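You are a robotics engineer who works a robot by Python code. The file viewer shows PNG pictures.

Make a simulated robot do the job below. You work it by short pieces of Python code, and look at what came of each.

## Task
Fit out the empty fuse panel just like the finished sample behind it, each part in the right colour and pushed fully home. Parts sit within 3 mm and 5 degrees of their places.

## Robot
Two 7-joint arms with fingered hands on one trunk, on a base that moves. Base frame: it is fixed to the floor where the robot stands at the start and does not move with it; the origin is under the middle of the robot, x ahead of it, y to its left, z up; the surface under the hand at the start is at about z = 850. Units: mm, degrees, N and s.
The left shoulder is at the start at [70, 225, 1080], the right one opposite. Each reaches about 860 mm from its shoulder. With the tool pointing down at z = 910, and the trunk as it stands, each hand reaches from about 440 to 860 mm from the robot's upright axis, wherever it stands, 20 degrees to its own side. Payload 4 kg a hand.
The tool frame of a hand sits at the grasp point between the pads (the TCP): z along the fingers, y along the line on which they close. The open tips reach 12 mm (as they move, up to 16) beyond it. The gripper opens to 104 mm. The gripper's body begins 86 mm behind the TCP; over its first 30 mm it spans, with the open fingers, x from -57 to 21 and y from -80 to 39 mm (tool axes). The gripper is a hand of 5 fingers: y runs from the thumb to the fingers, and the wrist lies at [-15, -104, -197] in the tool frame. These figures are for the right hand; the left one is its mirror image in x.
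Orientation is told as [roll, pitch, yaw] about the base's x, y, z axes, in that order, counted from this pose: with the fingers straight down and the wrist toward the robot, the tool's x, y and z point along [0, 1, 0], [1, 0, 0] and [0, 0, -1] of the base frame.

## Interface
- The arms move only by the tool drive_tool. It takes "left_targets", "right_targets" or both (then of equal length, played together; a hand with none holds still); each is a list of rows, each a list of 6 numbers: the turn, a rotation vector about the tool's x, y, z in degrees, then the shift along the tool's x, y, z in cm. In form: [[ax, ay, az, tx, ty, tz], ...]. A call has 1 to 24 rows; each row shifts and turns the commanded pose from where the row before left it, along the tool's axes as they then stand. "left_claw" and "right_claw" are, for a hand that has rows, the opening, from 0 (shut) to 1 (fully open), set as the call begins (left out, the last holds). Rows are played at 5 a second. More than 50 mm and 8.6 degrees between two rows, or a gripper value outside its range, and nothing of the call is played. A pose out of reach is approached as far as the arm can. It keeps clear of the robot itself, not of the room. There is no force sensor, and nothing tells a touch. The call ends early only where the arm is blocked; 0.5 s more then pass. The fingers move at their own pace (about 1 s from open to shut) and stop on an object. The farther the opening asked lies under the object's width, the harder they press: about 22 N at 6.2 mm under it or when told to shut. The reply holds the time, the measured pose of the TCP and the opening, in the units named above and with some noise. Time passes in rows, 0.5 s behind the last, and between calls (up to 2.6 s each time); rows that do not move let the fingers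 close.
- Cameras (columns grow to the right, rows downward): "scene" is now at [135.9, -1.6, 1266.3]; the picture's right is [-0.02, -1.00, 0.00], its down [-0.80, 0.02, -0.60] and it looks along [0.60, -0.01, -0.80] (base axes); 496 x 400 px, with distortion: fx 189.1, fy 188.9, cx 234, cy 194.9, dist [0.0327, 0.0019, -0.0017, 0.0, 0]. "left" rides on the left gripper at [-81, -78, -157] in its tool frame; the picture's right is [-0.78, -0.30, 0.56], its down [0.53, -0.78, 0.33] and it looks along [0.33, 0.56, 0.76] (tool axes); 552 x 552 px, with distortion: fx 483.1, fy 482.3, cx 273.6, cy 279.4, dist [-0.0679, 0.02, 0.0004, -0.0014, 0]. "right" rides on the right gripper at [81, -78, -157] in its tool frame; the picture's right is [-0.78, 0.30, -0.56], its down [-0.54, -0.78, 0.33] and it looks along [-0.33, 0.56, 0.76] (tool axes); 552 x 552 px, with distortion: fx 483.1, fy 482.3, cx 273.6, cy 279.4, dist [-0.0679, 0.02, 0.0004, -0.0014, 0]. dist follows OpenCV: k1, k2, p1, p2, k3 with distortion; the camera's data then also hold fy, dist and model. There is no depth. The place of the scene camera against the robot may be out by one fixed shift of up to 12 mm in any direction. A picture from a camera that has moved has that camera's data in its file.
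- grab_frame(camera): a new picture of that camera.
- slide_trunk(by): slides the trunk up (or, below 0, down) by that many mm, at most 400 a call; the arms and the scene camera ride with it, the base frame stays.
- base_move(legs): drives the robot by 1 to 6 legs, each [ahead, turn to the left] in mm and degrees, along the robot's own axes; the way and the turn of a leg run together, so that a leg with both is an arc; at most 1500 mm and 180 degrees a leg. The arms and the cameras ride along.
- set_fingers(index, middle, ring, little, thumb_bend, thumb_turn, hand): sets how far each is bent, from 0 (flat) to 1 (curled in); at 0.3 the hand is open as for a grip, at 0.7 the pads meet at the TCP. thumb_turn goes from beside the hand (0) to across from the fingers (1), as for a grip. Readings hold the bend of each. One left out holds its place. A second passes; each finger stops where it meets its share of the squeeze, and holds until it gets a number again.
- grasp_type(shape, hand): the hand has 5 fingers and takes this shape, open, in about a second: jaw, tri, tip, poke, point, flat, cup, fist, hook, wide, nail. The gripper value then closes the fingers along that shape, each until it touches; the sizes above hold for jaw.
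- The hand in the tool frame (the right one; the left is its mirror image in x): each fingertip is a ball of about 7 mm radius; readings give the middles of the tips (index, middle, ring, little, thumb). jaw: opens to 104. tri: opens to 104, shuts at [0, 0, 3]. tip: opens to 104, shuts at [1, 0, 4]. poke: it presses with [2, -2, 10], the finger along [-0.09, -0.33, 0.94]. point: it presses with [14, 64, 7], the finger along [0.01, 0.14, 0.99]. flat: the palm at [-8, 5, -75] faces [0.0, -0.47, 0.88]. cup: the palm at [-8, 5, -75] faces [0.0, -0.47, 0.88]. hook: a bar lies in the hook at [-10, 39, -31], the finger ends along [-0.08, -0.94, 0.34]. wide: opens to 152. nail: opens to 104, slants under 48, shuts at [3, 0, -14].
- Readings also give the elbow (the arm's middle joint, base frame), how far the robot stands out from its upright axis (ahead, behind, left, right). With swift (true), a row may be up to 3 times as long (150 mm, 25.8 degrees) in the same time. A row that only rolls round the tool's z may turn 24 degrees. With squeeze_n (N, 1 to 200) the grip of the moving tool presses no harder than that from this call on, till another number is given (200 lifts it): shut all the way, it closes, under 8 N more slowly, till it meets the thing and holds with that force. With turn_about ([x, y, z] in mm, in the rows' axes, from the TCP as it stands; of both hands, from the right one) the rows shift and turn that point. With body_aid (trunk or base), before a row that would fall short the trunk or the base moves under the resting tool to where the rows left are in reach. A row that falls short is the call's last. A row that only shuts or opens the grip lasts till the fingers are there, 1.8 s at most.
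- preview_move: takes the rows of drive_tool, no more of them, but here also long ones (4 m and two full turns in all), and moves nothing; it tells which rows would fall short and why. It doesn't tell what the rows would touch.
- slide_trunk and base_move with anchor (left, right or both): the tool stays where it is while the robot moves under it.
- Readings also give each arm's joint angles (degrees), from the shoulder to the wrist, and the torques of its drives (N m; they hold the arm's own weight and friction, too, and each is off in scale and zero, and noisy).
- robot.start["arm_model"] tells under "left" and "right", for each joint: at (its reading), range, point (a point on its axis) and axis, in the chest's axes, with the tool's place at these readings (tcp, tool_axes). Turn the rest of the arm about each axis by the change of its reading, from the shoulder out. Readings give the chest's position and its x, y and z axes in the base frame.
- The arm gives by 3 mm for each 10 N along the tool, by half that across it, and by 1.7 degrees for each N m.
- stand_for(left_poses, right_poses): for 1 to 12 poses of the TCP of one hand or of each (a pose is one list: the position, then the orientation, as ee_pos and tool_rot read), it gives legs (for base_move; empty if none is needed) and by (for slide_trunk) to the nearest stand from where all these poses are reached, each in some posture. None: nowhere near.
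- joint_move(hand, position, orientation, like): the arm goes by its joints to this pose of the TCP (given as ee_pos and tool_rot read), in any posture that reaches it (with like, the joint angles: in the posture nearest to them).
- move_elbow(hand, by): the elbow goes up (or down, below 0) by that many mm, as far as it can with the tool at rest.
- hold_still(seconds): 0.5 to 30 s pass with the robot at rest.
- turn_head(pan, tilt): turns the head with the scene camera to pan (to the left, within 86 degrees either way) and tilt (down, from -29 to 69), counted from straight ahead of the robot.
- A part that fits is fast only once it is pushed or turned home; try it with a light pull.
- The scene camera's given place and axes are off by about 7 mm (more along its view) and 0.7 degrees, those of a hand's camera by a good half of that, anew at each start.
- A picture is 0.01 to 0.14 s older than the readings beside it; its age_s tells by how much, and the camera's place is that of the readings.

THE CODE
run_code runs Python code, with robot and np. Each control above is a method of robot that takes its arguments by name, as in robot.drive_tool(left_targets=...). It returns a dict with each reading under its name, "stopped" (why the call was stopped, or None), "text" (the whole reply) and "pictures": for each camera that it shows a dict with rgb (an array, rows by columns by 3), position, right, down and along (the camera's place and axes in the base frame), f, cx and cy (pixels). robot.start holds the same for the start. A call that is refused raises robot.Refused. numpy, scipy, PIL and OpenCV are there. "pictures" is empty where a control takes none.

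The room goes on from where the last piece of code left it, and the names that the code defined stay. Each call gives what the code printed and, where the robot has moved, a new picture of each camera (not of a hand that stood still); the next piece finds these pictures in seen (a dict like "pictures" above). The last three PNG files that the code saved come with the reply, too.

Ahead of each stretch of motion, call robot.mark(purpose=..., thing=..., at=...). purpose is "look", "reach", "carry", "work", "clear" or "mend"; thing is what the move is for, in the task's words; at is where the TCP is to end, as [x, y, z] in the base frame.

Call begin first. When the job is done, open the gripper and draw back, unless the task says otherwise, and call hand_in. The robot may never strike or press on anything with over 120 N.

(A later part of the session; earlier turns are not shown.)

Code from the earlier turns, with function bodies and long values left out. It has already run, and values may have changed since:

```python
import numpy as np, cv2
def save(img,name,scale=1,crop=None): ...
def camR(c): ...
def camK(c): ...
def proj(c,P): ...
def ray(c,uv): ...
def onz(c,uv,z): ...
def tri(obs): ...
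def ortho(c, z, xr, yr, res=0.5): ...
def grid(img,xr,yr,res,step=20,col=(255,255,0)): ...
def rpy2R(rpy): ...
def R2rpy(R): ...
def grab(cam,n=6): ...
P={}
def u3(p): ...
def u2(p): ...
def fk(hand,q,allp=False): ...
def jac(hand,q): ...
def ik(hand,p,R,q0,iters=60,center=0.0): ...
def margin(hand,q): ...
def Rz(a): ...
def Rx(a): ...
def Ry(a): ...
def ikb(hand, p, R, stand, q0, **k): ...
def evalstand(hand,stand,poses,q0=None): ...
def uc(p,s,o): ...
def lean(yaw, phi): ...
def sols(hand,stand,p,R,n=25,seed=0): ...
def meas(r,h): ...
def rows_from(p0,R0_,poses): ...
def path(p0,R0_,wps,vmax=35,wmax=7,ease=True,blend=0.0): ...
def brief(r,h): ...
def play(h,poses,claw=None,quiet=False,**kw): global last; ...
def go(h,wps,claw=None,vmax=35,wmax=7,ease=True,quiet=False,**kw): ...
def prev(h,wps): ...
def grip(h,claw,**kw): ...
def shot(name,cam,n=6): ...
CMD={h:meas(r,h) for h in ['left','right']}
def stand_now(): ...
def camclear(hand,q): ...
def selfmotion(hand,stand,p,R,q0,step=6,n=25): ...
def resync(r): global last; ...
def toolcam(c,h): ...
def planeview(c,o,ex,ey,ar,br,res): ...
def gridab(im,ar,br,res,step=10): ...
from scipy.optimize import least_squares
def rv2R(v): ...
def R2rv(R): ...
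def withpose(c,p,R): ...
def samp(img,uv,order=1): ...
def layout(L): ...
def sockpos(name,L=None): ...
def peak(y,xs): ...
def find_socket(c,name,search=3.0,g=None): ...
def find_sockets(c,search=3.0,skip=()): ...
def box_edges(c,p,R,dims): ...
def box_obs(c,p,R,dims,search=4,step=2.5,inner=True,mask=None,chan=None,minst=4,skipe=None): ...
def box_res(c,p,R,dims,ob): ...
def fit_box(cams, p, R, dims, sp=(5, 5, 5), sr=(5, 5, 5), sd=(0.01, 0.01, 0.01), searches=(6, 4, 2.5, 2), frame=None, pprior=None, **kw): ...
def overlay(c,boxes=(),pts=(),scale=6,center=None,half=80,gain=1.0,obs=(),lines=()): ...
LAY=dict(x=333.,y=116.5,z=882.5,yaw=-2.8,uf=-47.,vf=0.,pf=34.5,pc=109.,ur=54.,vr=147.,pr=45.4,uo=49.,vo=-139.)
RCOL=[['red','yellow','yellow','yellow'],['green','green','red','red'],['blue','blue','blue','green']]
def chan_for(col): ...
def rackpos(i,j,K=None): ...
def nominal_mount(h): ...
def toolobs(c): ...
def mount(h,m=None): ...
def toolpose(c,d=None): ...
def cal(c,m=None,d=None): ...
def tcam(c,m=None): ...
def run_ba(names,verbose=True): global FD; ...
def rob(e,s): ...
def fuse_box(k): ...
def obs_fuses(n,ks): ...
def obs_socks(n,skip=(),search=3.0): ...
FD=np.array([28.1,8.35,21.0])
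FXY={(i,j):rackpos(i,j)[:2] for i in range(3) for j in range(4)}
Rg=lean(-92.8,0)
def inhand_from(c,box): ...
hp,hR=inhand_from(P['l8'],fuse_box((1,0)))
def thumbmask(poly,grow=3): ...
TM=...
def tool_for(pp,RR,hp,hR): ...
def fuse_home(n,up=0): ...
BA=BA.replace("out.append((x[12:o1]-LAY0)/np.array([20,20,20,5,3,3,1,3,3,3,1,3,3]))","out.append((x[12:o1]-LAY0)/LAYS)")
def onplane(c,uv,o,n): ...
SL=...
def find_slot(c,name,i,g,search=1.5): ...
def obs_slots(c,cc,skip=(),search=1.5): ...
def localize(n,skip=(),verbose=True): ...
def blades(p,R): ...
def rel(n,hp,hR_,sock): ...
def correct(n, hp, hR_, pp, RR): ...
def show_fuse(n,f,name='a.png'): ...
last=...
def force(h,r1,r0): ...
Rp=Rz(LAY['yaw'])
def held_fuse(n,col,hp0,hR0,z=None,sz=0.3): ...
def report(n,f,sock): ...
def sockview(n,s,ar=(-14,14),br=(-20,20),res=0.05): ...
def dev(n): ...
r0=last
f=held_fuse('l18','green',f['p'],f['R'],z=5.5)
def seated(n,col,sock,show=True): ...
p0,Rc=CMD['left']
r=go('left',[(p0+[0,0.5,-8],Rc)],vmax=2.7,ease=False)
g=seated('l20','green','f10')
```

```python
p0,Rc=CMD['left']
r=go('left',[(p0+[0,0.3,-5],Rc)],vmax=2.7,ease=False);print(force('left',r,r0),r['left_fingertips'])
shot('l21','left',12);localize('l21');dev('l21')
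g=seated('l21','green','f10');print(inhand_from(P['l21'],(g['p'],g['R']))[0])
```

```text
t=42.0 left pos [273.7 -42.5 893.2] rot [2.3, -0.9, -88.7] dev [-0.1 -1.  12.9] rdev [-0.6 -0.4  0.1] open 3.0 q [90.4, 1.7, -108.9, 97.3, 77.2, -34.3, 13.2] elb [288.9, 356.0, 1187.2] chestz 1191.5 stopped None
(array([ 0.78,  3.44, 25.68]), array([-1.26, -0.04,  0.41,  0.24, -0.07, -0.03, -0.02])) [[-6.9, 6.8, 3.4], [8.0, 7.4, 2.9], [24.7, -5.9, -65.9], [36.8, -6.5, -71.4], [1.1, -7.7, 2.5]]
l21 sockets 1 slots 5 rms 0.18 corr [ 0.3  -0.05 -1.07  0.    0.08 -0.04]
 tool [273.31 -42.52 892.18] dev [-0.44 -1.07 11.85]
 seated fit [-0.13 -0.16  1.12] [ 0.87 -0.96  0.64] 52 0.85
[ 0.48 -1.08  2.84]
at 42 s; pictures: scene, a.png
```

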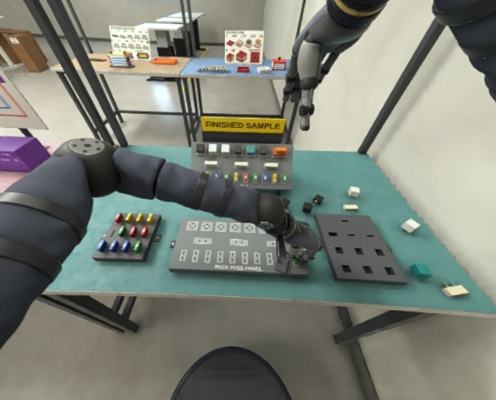

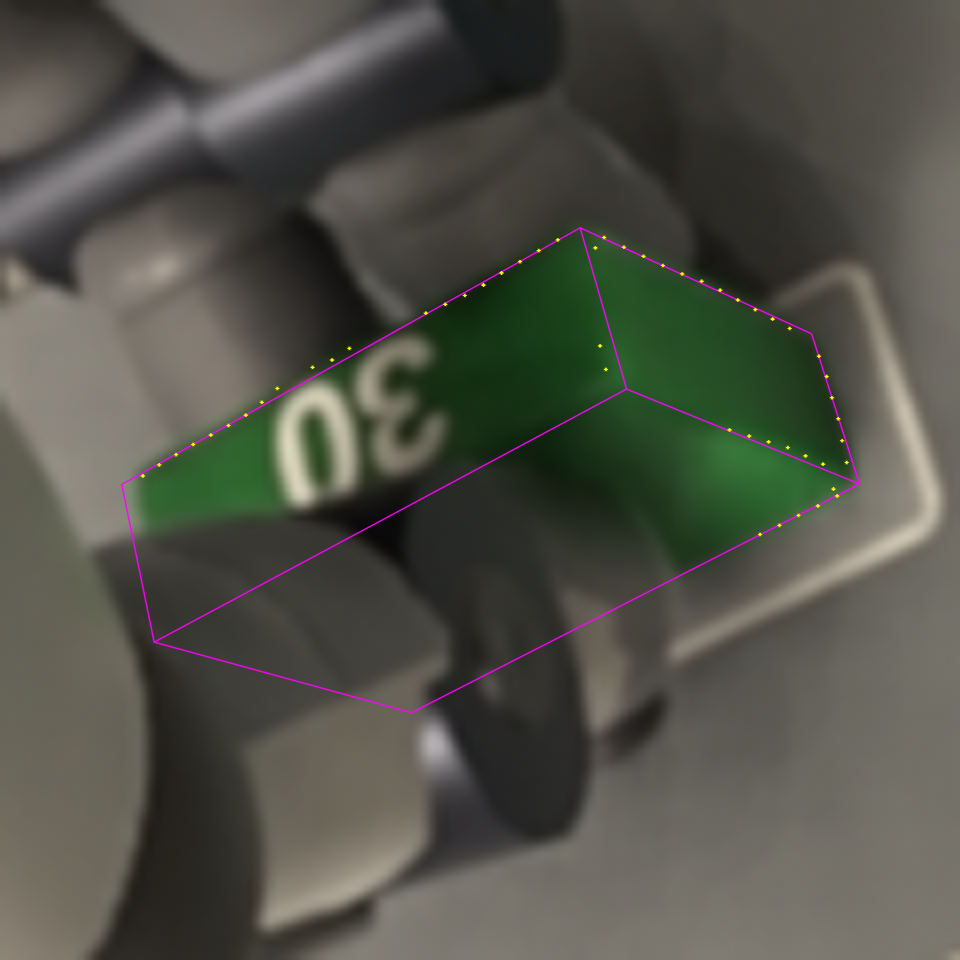

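```python
p0,Rc=CMD['left']
r=go('left',[(np.r_[p0[0],p0[1]-0.8,898.5],Rc)],vmax=7,ease=False);print(force('left',r,r0))
shot('l22','left',12);localize('l22');dev('l22')
g=seated('l22','green','f10');print(inhand_from(P['l22'],(g['p'],g['R']))[0])
```

```text
t=43.0 left pos [273.  -41.4 892.9] rot [1.9, 0.0, -88.6] dev [-0.8  0.9 -5.6] rdev [0.3 0.  0.2] open 2.3 q [90.9, 1.9, -108.4, 97.8, 78.2, -35.4, 13.0] elb [289.6, 357.1, 1190.1] chestz 1191.8 stopped None
(array([ 2.22,  0.85, -4.9 ]), array([-0.03,  1.12, -0.19, -0.18,  0.1 ,  0.05, -0.06]))
l22 sockets 1 slots 5 rms 0.17 corr [ 0.42 -0.59 -0.04 -0.02  0.01 -0.04]
 tool [273.84 -42.03 893.87] dev [ 0.08  0.22 -4.63]
 seated fit [ 0.05 -0.    0.94] [ 0.15 -1.01  0.4 ] 47 0.94
[ 0.09 -0.7   4.71]
at 43 s; pictures: scene, right, a.png
```

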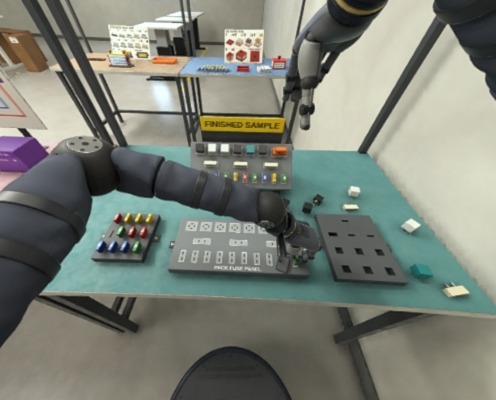

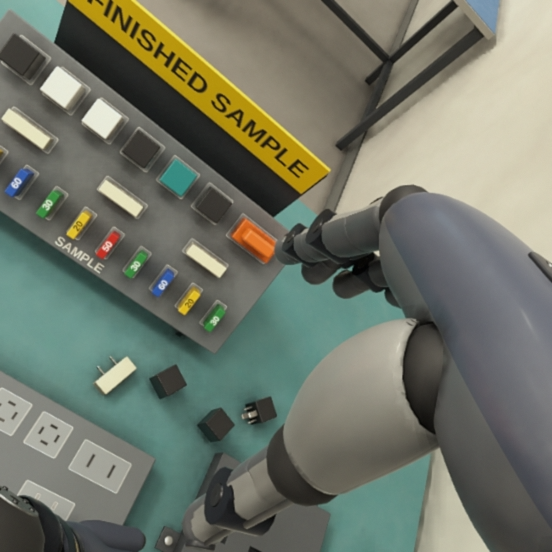

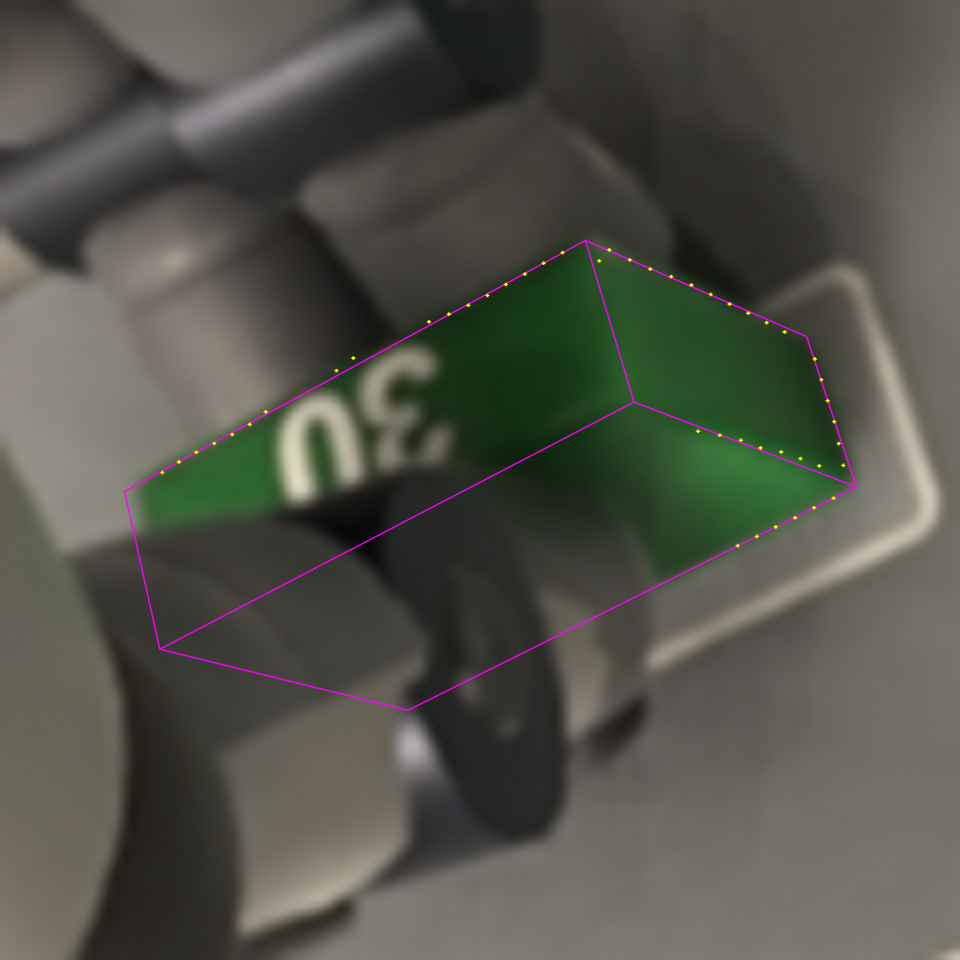

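```python
robot.mark(purpose='clear',thing='green fuse',at=[280,10,945])
p0,Rc=CMD['left']
r=go('left',[(p0+[0,0,-3],Rc)],claw=0.13,ease=False,quiet=True)
r=go('left',[(p0+[0,0,22],Rc),([285,20,945],Rg)],vmax=25)
shot('l23','left',8);localize('l23')
robot.mark(purpose='reach',thing='red fuse',at=[*FXY[1,3],893])
r=go('left',[([340,340,950],Rg),(np.r_[FXY[1,3],920],Rg)],vmax=45)
shot('l24','left',8);localize('l24');dev('l24')
for n in ['l23']:
    cc=cal(P[n]);p,R=fuse_home('f10')
    g=fit_box([cc],p,R,FD,sp=(0.2,0.2,4),sr=(1.5,1.5,1),chan=chan_for('green'))
    print((g['p']-p)@Rp,R2rv(g['R']@R.T),g['n'],g['inl'])
    g=fit_box([cc],p,R,FD,sp=(2,2,4),sr=(1.5,1.5,1),chan=chan_for('green'))
    print((g['p']-p)@Rp,R2rv(g['R']@R.T),g['n'],g['inl'],g['sd'])
    save(overlay(cc,[(p,R,FD)],half=50,scale=10,gain=1.3,obs=g['obs']),'a.png')
```

```text
t=45.4 left pos [286.2  19.1 943.7] rot [0.3, -0.1, -92.7] dev [ 1.2 -0.9 -1.3] rdev [-0.1 -0.3  0.1] open 13.4 q [95.6, 13.8, -103.6, 104.5, 94.8, -39.8, -4.5] elb [281.6, 426.1, 1211.9] chestz 1183.8 stopped None
l23 sockets 3 slots 9 rms 0.13 corr [-0.52  0.63 -0.84  0.    0.01 -0.01]
t=48.1 left pos [364.4 403.  919.6] rot [0.0, 0.1, -92.7] dev [ 0.   1.9 -0.4] rdev [ 0.1 -0.   0.1] open 13.4 q [85.7, 64.3, -97.5, 97.1, 122.1, -63.2, -71.5] elb [117.4, 655.0, 1179.2] chestz 1192.0 stopped None
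l24 sockets 11 slots 20 rms 0.11 corr [-0.18  0.12 -0.81 -0.1   0.02  0.08]
 tool [363.97 402.12 918.77] dev [-0.38  1.   -1.23]
[0.12 0.02 0.45] [-0.99  0.76 -0.7 ] 74 0.8243243243243243
[ 0.79 -1.21 -1.39] [-0.44  0.39 -0.49] 73 0.8356164383561644 [0.4  0.93 1.36 0.62 0.76 0.56 0.01 0.01 0.01]
at 48 s; pictures: scene, left, a.png
```

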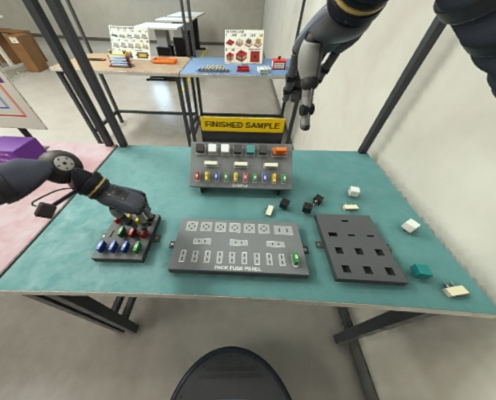

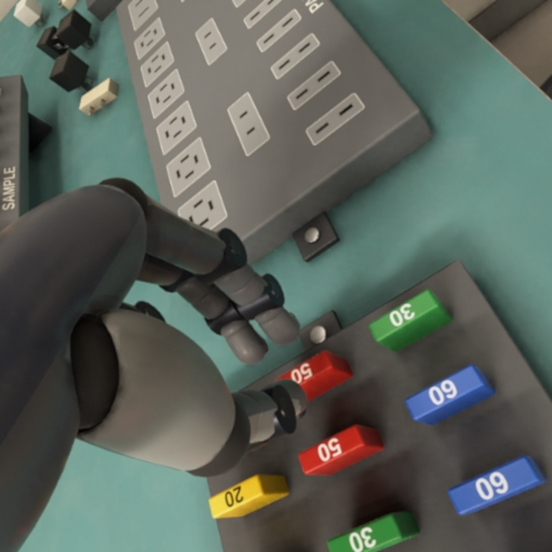

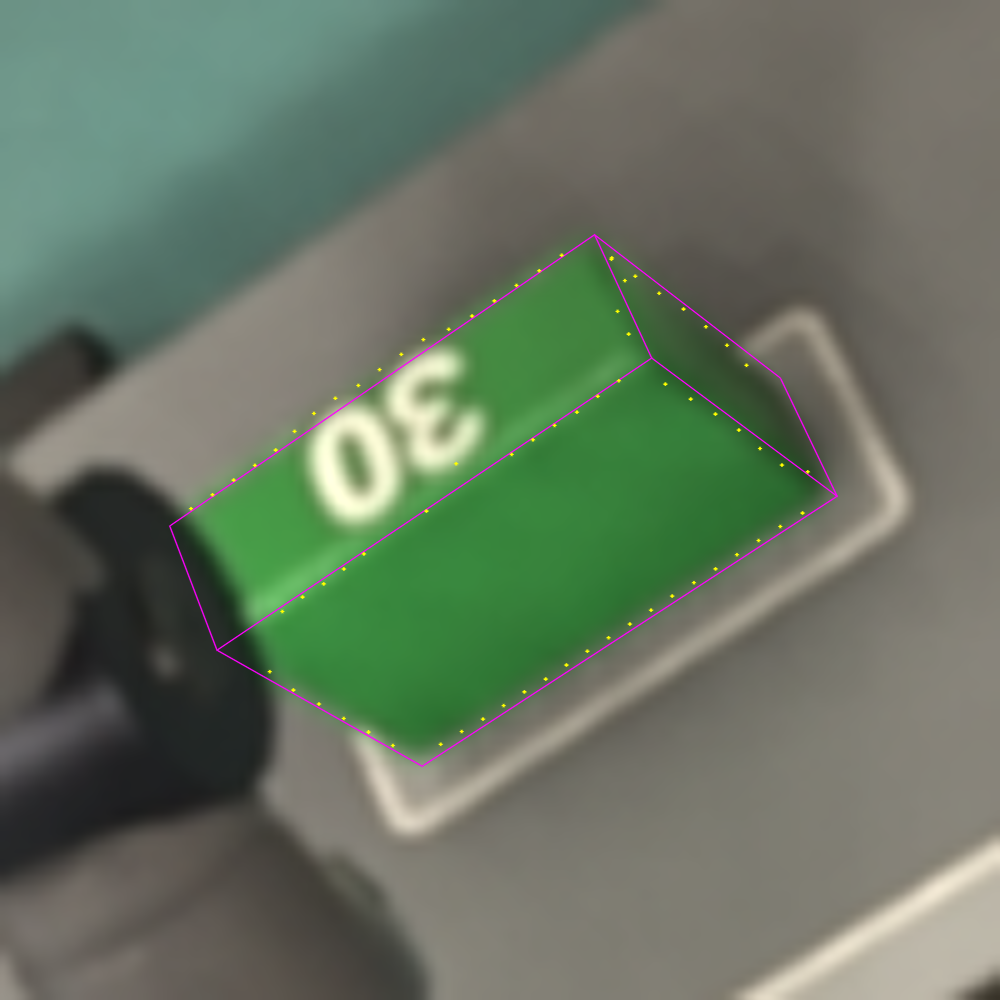

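```python
BA=BA.replace("""            if c.get('fobs'):""","""            sl=c.get('slobs',{})
            if sl:
                Pt=op+np.array([[lay[k[0]][0]+SLOT[k[0][0]][k[1]][0]+0.1,lay[k[0]][1]+SLOT[k[0][0]][k[1]][1],0.25] for k in sl])@Rp.T
                e4=(proj(cc,Pt)-np.array(list(sl.values()))).ravel();out.append(rob(e4,0.3)/0.25);e1=np.r_[e1,e4]
            if c.get('fobs'):""")
exec(BA)
SL=SL.replace("np.r_[SLOT[k[0][0]][k[1]][:2],0] for k in sl","(np.r_[SLOT[k[0][0]][k[1]][:2],0.25]+[0.1,0,0]) for k in sl");exec(SL)
obs_fuses('l24',[(2,3),(2,2),(1,2),(0,2)])
localize('l10');localize('r5');localize('l3')
BAN=['l3','l5','l6','r5','l8','l9','l10','l11','l17','l23','l24']
run_ba(BAN)
print({k:v.round(2) for k,v in FXY.items()})
dev('l24')
```

```text
l10 sockets 11 slots 24 rms 0.09 corr [ 0.27  0.45  0.01  0.03 -0.05  0.02]
r5 sockets 3 slots 7 rms 0.07 corr [-0.04 -0.04  0.22 -0.    0.   -0.05]
l3 sockets 0 slots 4 rms 0.04 corr [ 0.05 -0.12 -0.06 -0.01 -0.    0.  ]
mount L [ 1.21 -0.69  2.18  0.22 -0.33  0.27] [0.39 0.35 0.7  0.04 0.05 0.04]
mount R [-0.81 -1.33 -2.4   0.1  -0.13  0.26] [1.84 1.87 1.23 0.2  0.2  0.12]
{'x': 330.57, 'y': 113.19, 'z': 877.6, 'yaw': -3.12, 'uf': -48.06, 'vf': -0.02, 'pf': 35.0, 'pc': 109.99, 'ur': 53.01, 'vr': 150.97, 'pr': 46.0, 'uo': 49.97, 'vo': -139.99} [0.37 0.35 0.73 0.04 0.05 0.05 0.01 0.04 0.06 0.08 0.02 0.12 0.1 ]
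rack [895.33  -2.96] [28.48  8.52 21.06] [0.73 0.11 0.05 0.04 0.08]
l3 sock 4 0.04 fuse 287 0.17 tips [] corr [-0.05 -0.13 -0.19 -0.02  0.01  0.03]
l5 sock 8 0.03 fuse 494 0.16 tips [ 0.   0.   0.3 -0.1 -3.8 -1.3] corr [ 0.64 -0.11  0.3  -0.05  0.   -0.04]
l6 sock 5 0.03 fuse 344 0.17 tips [ 3.4  1.7  0.7 -2.  -1.2  0.9] corr [-0.02  0.1  -0.18  0.01  0.01 -0.1 ]
r5 sock 10 0.06 fuse 0  tips [] corr [-0.04 -0.03  0.08 -0.    0.01 -0.01]
l8 sock 3 0.05 fuse 399 0.17 tips [] corr [ 0.09 -0.23  0.24  0.    0.01 -0.02]
l9 sock 6 0.02 fuse 322 0.15 tips [] corr [-0.73  0.08 -0.34  0.02  0.01  0.04]
l10 sock 35 0.09 fuse 0  tips [] corr [ 0.27  0.5   0.27  0.04 -0.01  0.02]
l11 sock 7 0.1 fuse 0  tips [] corr [ 0.03 -0.73 -0.02 -0.01  0.   -0.03]
l17 sock 6 0.11 fuse 0  tips [] corr [ 0.55 -0.26  0.45  0.   -0.02 -0.01]
l23 sock 12 0.09 fuse 0  tips [] corr [-0.55  0.63 -0.37  0.02  0.    0.02]
l24 sock 31 0.06 fuse 444 0.18 tips [] corr [-0.18  0.17 -0.21 -0.03 -0.    0.07]
{(0, 0): array([419.88, 500.13]), (0, 1): array([418.16, 466.29]), (0, 2): array([416.  , 432.28]), (0, 3): array([414.23, 398.25]), (1, 0): array([369.86, 502.98]), (1, 1): array([368.04, 468.85]), (1, 2): array([366.14, 435.  ]), (1, 3): array([364.42, 400.99]), (2, 0): array([319.92, 505.73]), (2, 1): array([318.03, 471.69]), (2, 2): array([316.18, 437.71]), (2, 3): array([314.35, 403.77])}
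 tool [363.97 402.17 919.37] dev [-0.39  1.05 -0.63]
at 48 s; pictures: none, as the robot has not moved
```

```python
Rg=lean(-93.0,0)
def to_cmd(n,pw,Rw):
    c=P[n];pt,Rt_=toolpose(c);return c['cmd'][0]+(pw-pt),(Rw@Rt_.T)@c['cmd'][1]
def localize_rack(n,ks):
    # camera pose from the panel's marks and the fuses in the rack
    c=P[n];localize(n,verbose=False);obs_fuses(n,ks)
    p0,R0_=toolobs(c);t,Rm=mount(c['cam']);sg=np.array([.5,.5,.5,.08,.08,.08])
    so=c.get('sobs',{});Pt=np.array([sockpos(k) for k in so]).reshape(-1,3);U=np.array(list(so.values())).reshape(-1,2)
    def f(x):
        R=rv2R(x[3:])@R0_;cc=withpose(c,p0+x[:3]+R@t,R@Rm);out=[x/sg]
        if len(Pt): out.append(rob((proj(cc,Pt)-U).ravel(),0.3)/0.15)
        for k,ob in c['fobs'].items(): out.append(rob(box_res(cc,*fuse_box(k),ob),0.4)/0.8)
        return np.concatenate(out)
    c['corr']=least_squares(f,c['corr']).x
tp,tR=to_cmd('l24',np.r_[FXY[1,3],892.5]+Rg@[0,0.6,0],Rg)
r=go('left',[(np.r_[tp[:2],908],tR),(tp,tR)],vmax=12)
r=grip('left',0.0,squeeze_n=8);print(r['left_fingertips'],r['left_bend'])
shot('l25','left');localize_rack('l25',[(2,3),(2,2),(1,2)]);dev('l25')
hp,_=inhand_from(P['l25'],fuse_box((1,3)));print(hp)
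f=held_fuse('l25','red',hp,hR,z=hp[2])
robot.mark(purpose='carry',thing='red fuse',at=list(sockpos('f1')+[0,0,18]))
r=go('left',[(tp+[0,0,42],tR)],vmax=14);print(r['left_fingertips'],r['left_bend'])
shot('l26','left');f=held_fuse('l26','red',hp,hR,z=hp[2])
show_fuse('l26',f)
```

```text
t=49.2 left pos [365.7 400.5 893.3] rot [0.1, 0.3, -93.1] dev [0.9 1.2 0.2] rdev [ 0.4 -0.2  0. ] open 13.4 q [82.5, 63.0, -97.7, 95.6, 121.5, -61.0, -73.8] elb [122.9, 651.6, 1166.7] chestz 1192.0 stopped None
t=50.1 left pos [365.7 400.2 893.4] rot [0.1, 0.3, -93.1] dev [0.9 0.9 0.3] rdev [ 0.4 -0.2  0. ] open 6.0 q [82.5, 62.9, -97.7, 95.6, 121.4, -61.0, -73.7] elb [122.9, 651.6, 1166.7] chestz 1192.0 stopped None
[[-9.1, 9.5, 3.6], [9.5, 9.3, 4.2], [25.2, -6.3, -57.0], [35.6, -8.2, -63.2], [-0.4, -9.7, 3.5]] [0.67, 0.68, 0.96, 0.97, 0.68, 1.0]
 tool [365.1  399.45 893.07] dev [ 0.32  0.11 -0.06]
[-0.77 -1.48  8.28]
 in hand [-0.57 -0.41  8.28] [ 2.03  2.62 -2.4 ] n 60 inl 0.82
t=51.6 left pos [365.1 400.  934.1] rot [0.1, 0.3, -93.1] dev [ 0.3  0.7 -1. ] rdev [ 0.4 -0.2  0. ] open 5.1 q [88.4, 64.2, -98.2, 97.5, 123.0, -64.6, -70.7] elb [119.3, 654.3, 1184.6] chestz 1192.2 stopped None
[[-9.1, 9.5, 3.6], [9.5, 9.3, 4.2], [24.7, -5.6, -64.4], [37.7, -5.9, -70.6], [-0.4, -9.7, 3.5]] [0.68, 0.68, 1.0, 1.0, 0.68, 1.0]
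 in hand [-0.79 -0.66  8.28] [ 2.57  1.06 -2.03] n 60 inl 0.87
at 52 s; pictures: scene, left, a.png
```

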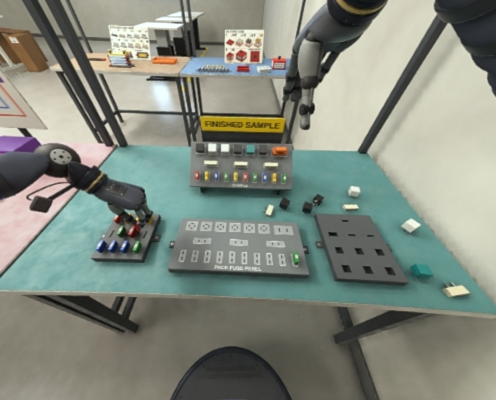

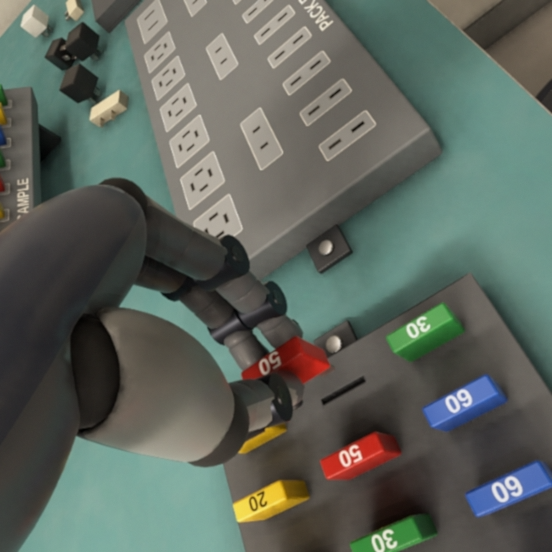

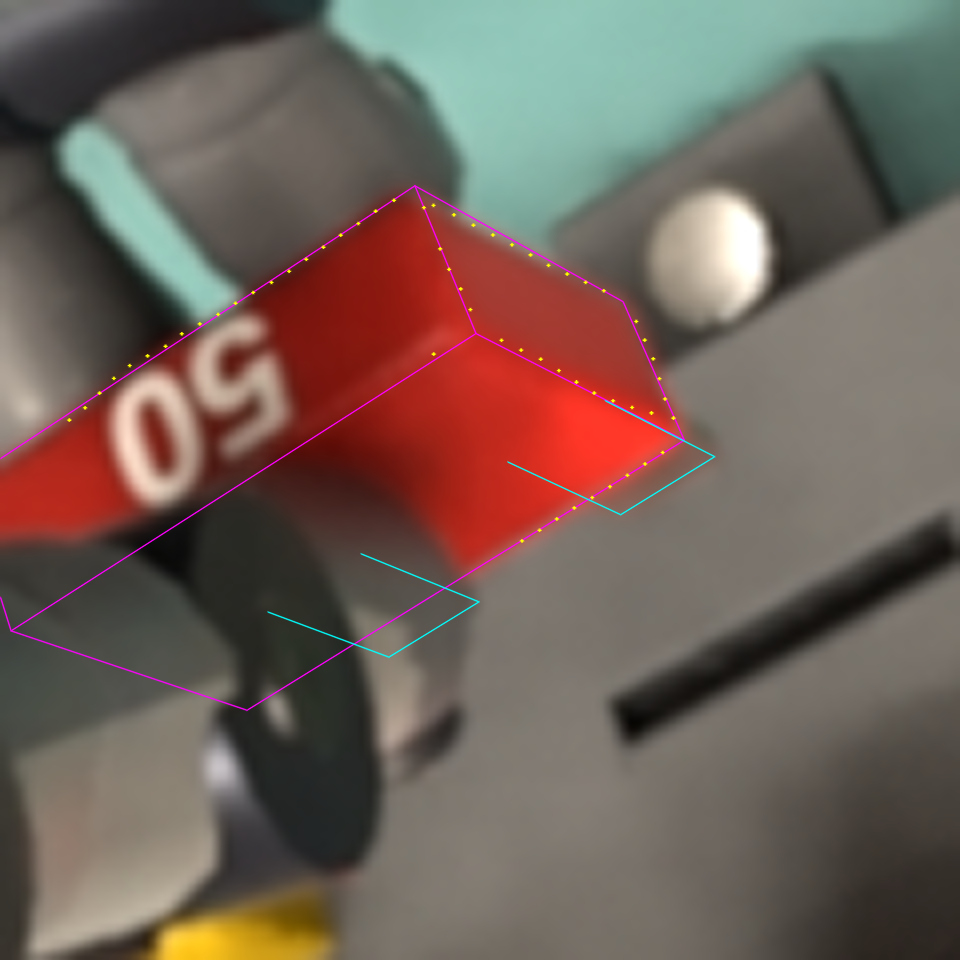

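```python
HZ=hp[2]-0.4
f=held_fuse('l26','red',f['p'],f['R'],z=HZ)
localize_rack('l26',[(2,3),(2,2),(1,2)])
tp,tR=correct('l26',f['p'],f['R'],*fuse_home('f1',14.7))
r=go('left',[(np.r_[tp[0]+8,tp[1]+15,932],tR),(tp+[0,0,8],tR),(tp,tR)],vmax=35)
shot('l27','left',8);localize('l27');dev('l27')
f=held_fuse('l27','red',f['p'],f['R'],z=HZ);report('l27',f,'f1')
def both(n,f,s):
    a=overlay(tcam(P[n]),[(f['p'],f['R'],FD)],center=(300,372),half=60,scale=6,gain=1.3,obs=f['obs'],lines=blades(f['p'],f['R']))
    b=sockview(n,s,res=40/720)*1.3
    save(np.hstack([a,np.clip(b[:720],0,255)]),'a.png')
both('l27',f,'f1')
```

```text
in hand [-0.94 -0.84  7.89] [ 2.47  1.23 -2.09] n 59 inl 0.88
t=53.3 left pos [292.4 272.9 910.6] rot [-1.3, -2.3, -95.3] dev [ 0.1  0.8 -1.1] rdev [ 0.3  0.  -0.1] open 5.1 q [85.3, 57.3, -101.0, 115.9, 111.7, -48.9, -49.8] elb [151.8, 632.2, 1173.9] chestz 1194.1 stopped None
l27 sockets 7 slots 11 rms 0.04 corr [ 0.07 -0.38 -0.29  0.03  0.01  0.03]
 tool [292.1  271.98 911.13] dev [-0.17 -0.09 -0.52]
 in hand [-0.84 -0.74  7.88] [ 2.2  -0.04 -0.93] n 53 inl 0.94
 rel [ 0.02 -0.59 25.65] [-0.33  1.38 -1.3 ] far tip [ 7.47 -0.89  2.96] near tip [-8.52 -0.53  3.35]
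at 53 s; pictures: scene, left, a.png
```

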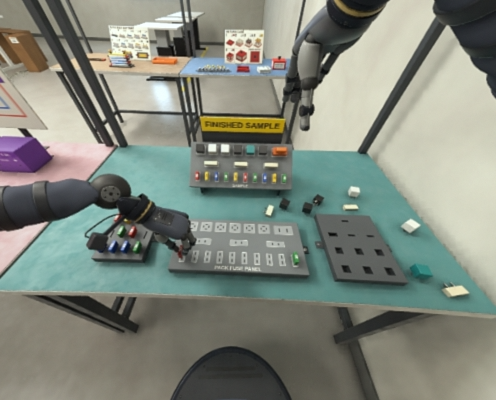

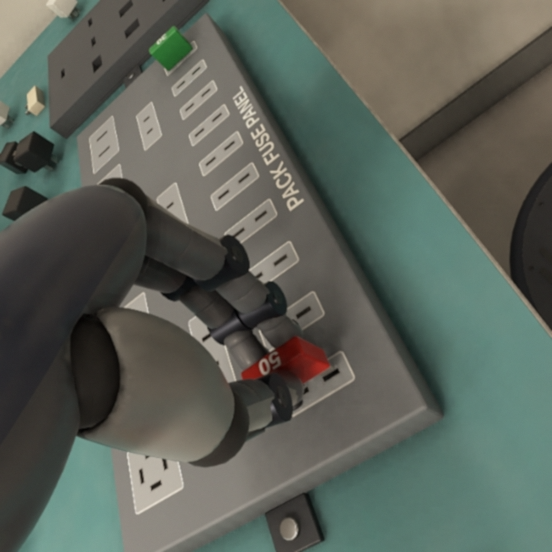

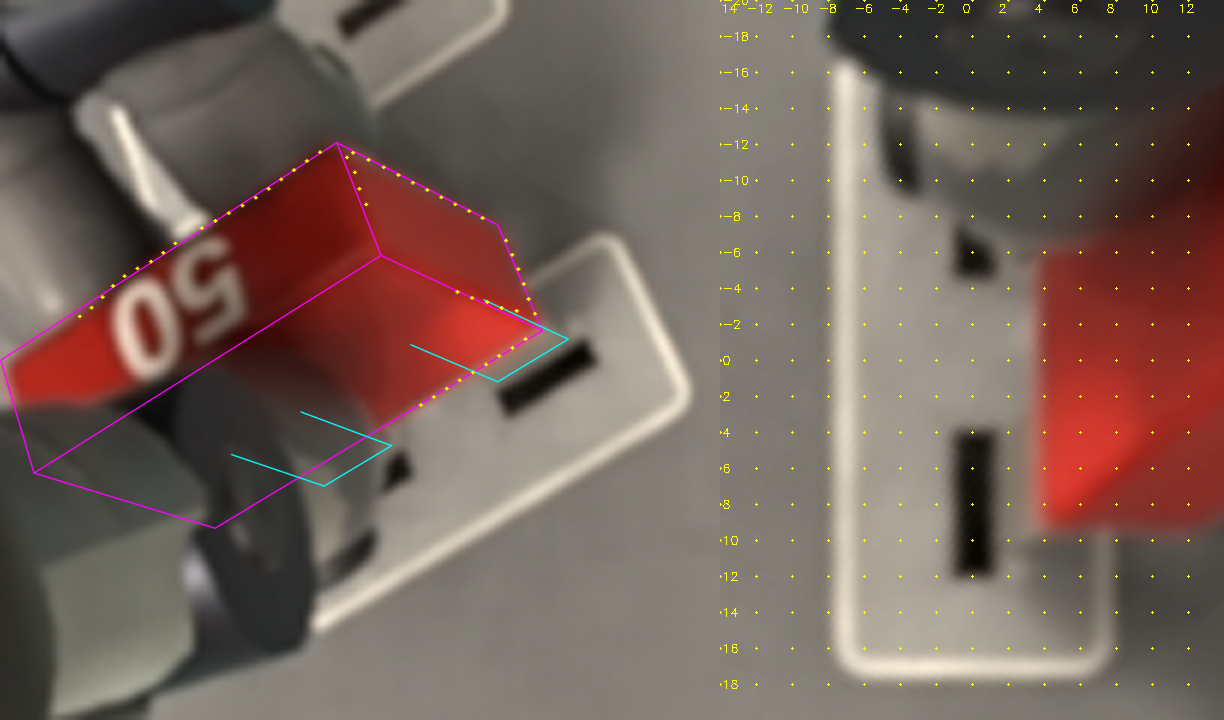

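```python
CNT=[100]
def nn(pre='l'):
    CNT[0]+=1;return pre+str(CNT[0])
def look_fuse(col,f,sock,hz,skip=()):
    n=nn();shot(n,'left',8);localize(n,skip);dev(n)
    f=held_fuse(n,col,f['p'],f['R'],z=hz);a,b=report(n,f,sock)
    f['err']=max(np.abs(a+b@[8,0,-22.5]-[8,0,0])[:2].max(),np.abs(a+b@[-8,0,-22.5]+[8,0,0])[:2].max());f['tipz']=(a+b@[0,0,-22.5])[2]
    return n,f
def align_fuse(n,f,col,sock,hz,up=13.0,skip=()):
    for it in range(3):
        tp,tR=correct(n,f['p'],f['R'],*fuse_home(sock,up))
        go('left',[(tp,tR)],vmax=6,wmax=4,quiet=True)
        n,f=look_fuse(col,f,sock,hz,skip)
        if f['err']<0.5: break
    return n,f
def enter_fuse(n,f,col,sock,hz,skip=()):
    tp,tR=correct(n,f['p'],f['R'],*fuse_home(sock,12+f['tipz']-0.5))
    r0=last
    r=play('left',[(tp,tR)]+[(tp+[0,0,-d],tR) for d in (1.5,3,4.5)],quiet=True);print(' F',force('left',r,r0)[0])
    return look_fuse(col,f,sock,hz,skip)
n,f=align_fuse('l27',f,'red','f1',HZ)
robot.mark(purpose='work',thing='red fuse',at=list(sockpos('f1')+[0,0,16]))
rfree=last
n,f=enter_fuse(n,f,'red','f1',HZ);both(n,f,'f1')
```

```text
l101 sockets 7 slots 11 rms 0.06 corr [-0.08 -0.15  0.11 -0.03  0.03  0.02]
 tool [291.81 272.63 908.9 ] dev [-0.29 -0.01 -0.65]
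 in hand [-0.86 -0.72  7.89] [ 2.23 -0.16 -0.67] n 54 inl 0.96
 rel [-0.11  0.02 23.39] [-0.22 -0.12 -0.2 ] far tip [ 7.94 -0.09  0.91] near tip [-8.06 -0.04  0.87]
 F [-0.96 -0.19  4.34]
l102 sockets 7 slots 12 rms 0.05 corr [-0.51  0.39 -0.12 -0.03 -0.02  0.  ]
 tool [292.6  272.24 905.01] dev [ 0.38 -0.35  0.42]
 in hand [-0.55 -0.39  7.88] [ 1.85 -1.31  0.62] n 49 inl 0.94
 rel [ 0.99 -0.6  19.51] [-0.14  1.03 -1.5 ] far tip [ 8.59 -0.86 -3.13] near tip [-7.41 -0.44 -2.84]
at 55 s; pictures: scene, left, a.png
```

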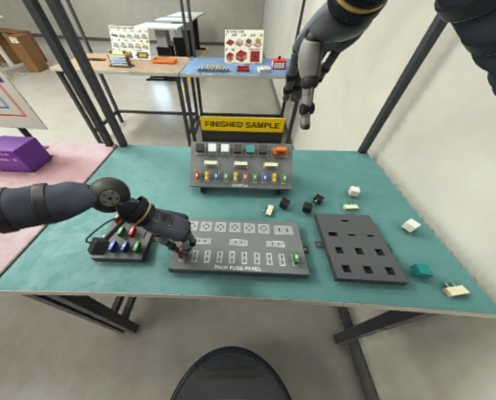

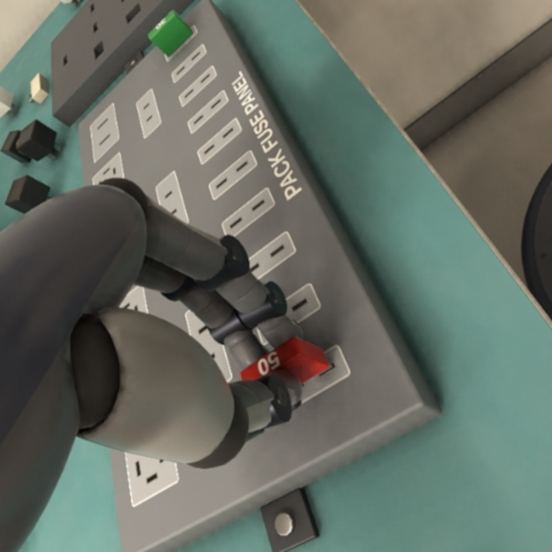

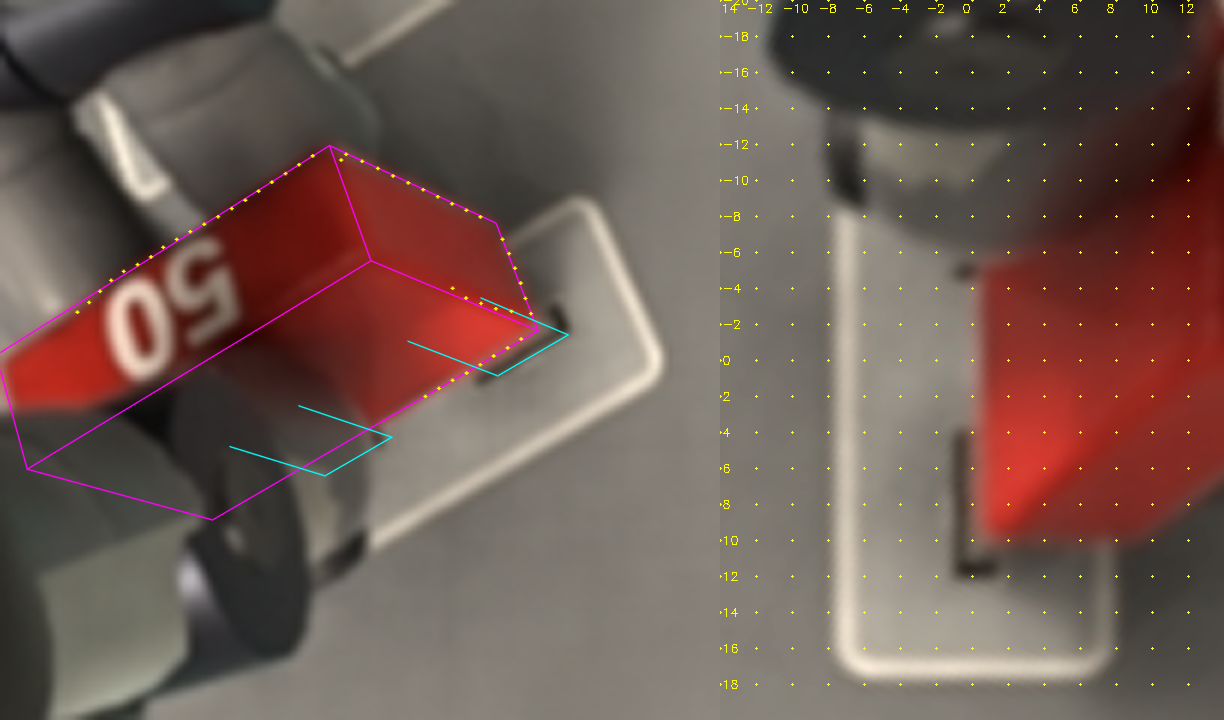

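```python
def press_fuse(col,sock,down,skip=()):
    p0,Rc=CMD['left']
    r=go('left',[(p0+[0,0,-down],Rc)],vmax=3.5,ease=False,squeeze_n=200,quiet=True);F=force('left',r,rfree)[0];print(' F',F,'open',r['left_opening'])
    n=nn();shot(n,'left',8);localize(n,skip);dev(n)
    g=seated(n,col,sock);print(' in hand',inhand_from(P[n],(g['p'],g['R']))[0])
    return n,(g['p']-fuse_home(sock)[0])[2],F
n,gap,F=press_fuse('red','f1',23)
```

```text
F [-3.87  2.4  29.66] open 6.3
l103 sockets 8 slots 12 rms 0.06 corr [ 0.77  0.31  0.08 -0.01 -0.05  0.12]
 tool [292.48 272.04 893.58] dev [ 0.25 -0.54 12.  ]
 seated fit [0.12 0.04 0.72] [-0.47 -0.19 -0.08] 53 0.85
 in hand [-1.36 -1.14  4.67]
at 57 s; pictures: scene, left, a.png
```

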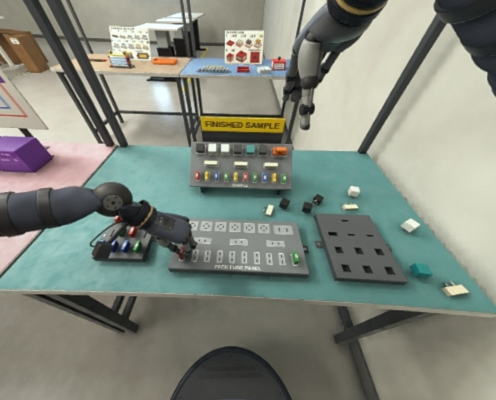

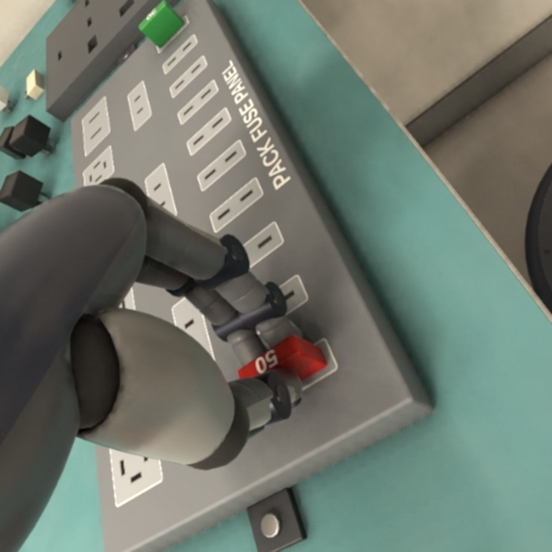

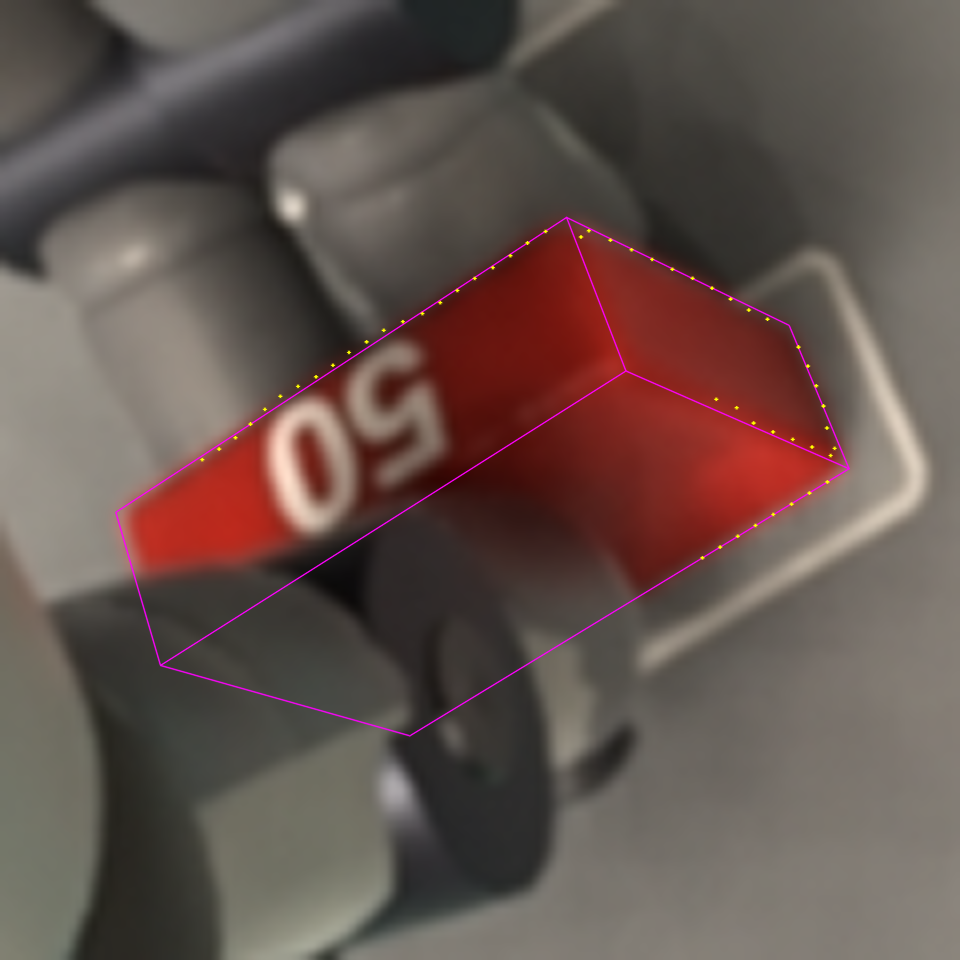

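```python
HM=thumbmask([(0,225),(60,195),(100,180),(135,180),(160,205),(225,226),(246,245),(250,268),(275,272),(288,295),(290,312),(302,325),(300,342),(280,348),(266,345),(266,360),(245,366),(225,345),(208,330),(185,297),(160,282),(145,290),(165,315),(200,345),(232,388),(275,380),(300,380),(309,400),(300,430),(255,445),(230,472),(200,480),(130,465),(80,445),(30,551),(0,551)],4)
INRACK={(i,j) for i in range(3) for j in range(4)}-{(1,0),(1,3)}
FILLED={'f10':'green','f1':'red'}
def obs_fuses(n,ks):
    c=P[n];cc=cal(c);c['fobs']={}
    for k in ks:
        uv=proj(cc,fuse_box(k)[0])[0]
        if uv.min()<15 or uv.max()>537 or HM[int(uv[1]),int(uv[0])]: continue
        f=fit_box([cc],*fuse_box(k),sp=(2,2,0.3),sr=(0.1,0.1,0.5),chan=chan_for(RCOL[k[0]][k[1]]),mask=HM)
        if f['inl']>0.6 and f['n']>25: c['fobs'][k]=f['obs'][0]
def held_fuse(n,col,hp0,hR0,z=None,sz=0.6):
    c=tcam(P[n]);hp0=np.array(hp0,float)
    f=fit_box([c],hp0,hR0,FD,sp=(3,2,0.3),sr=(4,4,4),chan=chan_for(col),mask=TM,searches=(7,5,3,2))
    # depth along the line of sight: from the pick height and from lying midway between the pads
    d=f['p']-c['position'];d=d/d[2]
    w1,w2=1/sz**2,(d[1]/0.25)**2
    t=(w1*(z-f['p'][2])+w2*(-1.1-f['p'][1])/d[1])/(w1+w2)
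    f=fit_box([c],f['p']+d*t,f['R'],FD,sp=(3,2,0.05),sr=(3,3,3),chan=chan_for(col),mask=TM,searches=(2.5,2))
    print(' in hand',f['p'],R2rv(f['R']@hR.T),'n',f['n'],'inl',round(f['inl'],2))
    return f
def pull_release(n,col,sock,gap,shift=0.0):
    p0,Rc=CMD['left'];zt=toolpose(P[n])[0][2]
    r=go('left',[(np.r_[p0[:2],zt+6.0],Rc)],vmax=7,ease=False,quiet=True);F=force('left',r,rfree)[0]
    m=nn();shot(m,'left',6);localize(m,tuple(FILLED),False)
    g=seated(m,col,sock,False);gap2=(g['p']-fuse_home(sock)[0])[2];print(' pull F',F,'gap',round(gap,2),'->',round(gap2,2))
    assert gap2<1.6,'came loose'
    FILLED[sock]=col
    robot.mark(purpose='clear',thing=col+' fuse',at=list(np.r_[p0[:2],zt+25]))
    go('left',[(np.r_[p0[:2],zt+3.5]+Rc@[0,shift,0],Rc)],claw=0.125,ease=False,quiet=True)
    return np.r_[p0[:2],zt+26]+Rc@[0,shift,0],Rc
def fetch_fuse(k,sock,via,shift=0.6):
    col=RCOL[k[0]][k[1]]
    robot.mark(purpose='reach',thing=col+' fuse',at=[*FXY[k],893])
    hov=np.r_[FXY[k],915]+Rg@[0,shift,0]
    mid=[(np.r_[via[0][:2]*0.85+hov[:2]*0.15,932],Rg),(np.r_[via[0][:2]*0.15+hov[:2]*0.85,930],Rg)]
    go('left',[via]+mid+[(hov,Rg)],vmax=40,quiet=True)
    n=nn();shot(n,'left',6);localize_rack(n,INRACK);dev(n);print(' rack fuses seen',list(P[n]['fobs']),'sockets',len(P[n]['sobs']))
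    tp,tR=to_cmd(n,np.r_[FXY[k],892.3]+Rg@[0,shift,0],Rg)
    r=go('left',[(np.r_[tp[:2],906],tR),(tp,tR)],vmax=10,quiet=True);print(' dev at grip',meas(r,'left')[0]-tp)
    r=grip('left',0.0,squeeze_n=8,quiet=True);print(' opening',r['left_opening'])
    INRACK.discard(k)
    n=nn();shot(n,'left',6);localize_rack(n,INRACK);dev(n)
    hp,_=inhand_from(P[n],fuse_box(k));hz=hp[2]-1.1;print(' from rack',hp)
    f=held_fuse(n,col,hp,hR,z=hz)
    robot.mark(purpose='carry',thing=col+' fuse',at=list(sockpos(sock)+[0,0,17]))
    r=go('left',[(tp+[0,0,40],tR)],vmax=14,quiet=True)
    n=nn();shot(n,'left',6);localize_rack(n,INRACK)
    f=held_fuse(n,col,f['p'],f['R'],z=hz);assert f['inl']>0.6 and f['n']>30
    tp,tR=correct(n,f['p'],f['R'],*fuse_home(sock,15.0));p0=CMD['left'][0]
    go('left',[(np.r_[p0[:2]*0.85+tp[:2]*0.15,942],tR),(np.r_[p0[:2]*0.06+tp[:2]*0.94,940],tR),(tp+[0,0,12],tR),(tp,tR)],vmax=40,quiet=True)
    n,f=look_fuse(col,f,sock,hz,tuple(FILLED))
    return n,f,hz
def insert_fuse(n,f,hz,col,sock):
    global rfree
    sk=tuple(FILLED)
    n,f=align_fuse(n,f,col,sock,hz,skip=sk)
    robot.mark(purpose='work',thing=col+' fuse',at=list(sockpos(sock)+[0,0,16]))
    rfree=last;z0=toolpose(P[n])[0][2]-P[n]['cmd'][0][2]
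    n,f=enter_fuse(n,f,col,sock,hz,sk);both(n,f,sock)
    lag=toolpose(P[n])[0][2]-P[n]['cmd'][0][2]-z0;print(' lag',round(lag,2))
    return n,f,lag
via=pull_release(n,'red','f1',gap)
n,f,hz=fetch_fuse((0,3),'f2',via)
n,f,lag=insert_fuse(n,f,hz,'yellow','f2')
```

```text
seated fit [0.21 0.1  0.65] [-0.87 -0.28 -0.42] 51 0.86
 pull F [ 0.65 -0.07 -6.21] gap 0.72 -> 0.65
 tool [414.45 398.34 914.98] dev [ 0.26  0.69 -0.02]
 rack fuses seen [(1, 2), (1, 1), (0, 3), (2, 3), (0, 2)] sockets 5
 dev at grip [ 1.16  1.54 -0.22]
 opening 7.1
 tool [414.39 397.39 891.77] dev [ 0.45  0.44 -0.55]
 from rack [-0.19 -0.85  6.97]
 in hand [-0.19 -1.17  6.09] [0.49 0.91 2.13] n 46 inl 0.85
 in hand [-0.32 -1.25  6.31] [ 1.53 -1.87  3.1 ] n 59 inl 0.95
l108 sockets 7 slots 18 rms 0.09 corr [ 0.86 -0.87 -0.2   0.   -0.03  0.04]
 tool [289.51 236.31 908.48] dev [ 0.1  -0.21 -1.49]
 in hand [-0.12 -1.18  6.1 ] [-0.05 -0.58  2.89] n 54 inl 0.89
 rel [ 0.37 -0.73 24.75] [-1.35 -1.18  0.49] far tip [ 8.83 -1.19  2.43] near tip [-7.17 -1.33  2.1 ]
l109 sockets 7 slots 17 rms 0.09 corr [ 0.21 -0.84  0.45 -0.08  0.06  0.05]
 tool [290.08 236.85 908.32] dev [ 0.89 -0.27 -0.4 ]
 in hand [-0.09 -1.22  6.14] [-0.06 -0.37  2.48] n 57 inl 0.86
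 rel [ 0.83  0.03 24.58] [ 0.07 -0.36  0.35] far tip [8.97 0.11 2.13] near tip [-7.03  0.01  2.03]
l110 sockets 7 slots 15 rms 0.08 corr [-0.18 -0.4  -0.32  0.06  0.08 -0.09]
 tool [288.91 236.86 906.57] dev [ 0.53 -0.29 -1.1 ]
 in hand [-0.08 -1.2   6.16] [-0.08 -0.21  2.47] n 57 inl 0.86
 rel [-0.37 -0.04 22.81] [ 0.01  0.01 -0.08] far tip [ 7.63 -0.05  0.31] near tip [-8.37 -0.03  0.31]
 F [-0.43 -0.77  2.93]
l111 sockets 7 slots 15 rms 0.07 corr [ 0.07  0.7   0.17  0.06 -0.04  0.06]
 tool [289.3  237.19 902.99] dev [0.55 0.02 0.29]
 in hand [-0.04 -1.06  5.83] [-0.95 -0.5   3.33] n 50 inl 0.88
 rel [ 0.07  0.17 19.56] [-0.89  0.09 -0.82] far tip [ 8.04 -0.3  -2.94] near tip [-7.96 -0.07 -2.92]
 lag 1.39
at 68 s; pictures: scene, left, a.png
```

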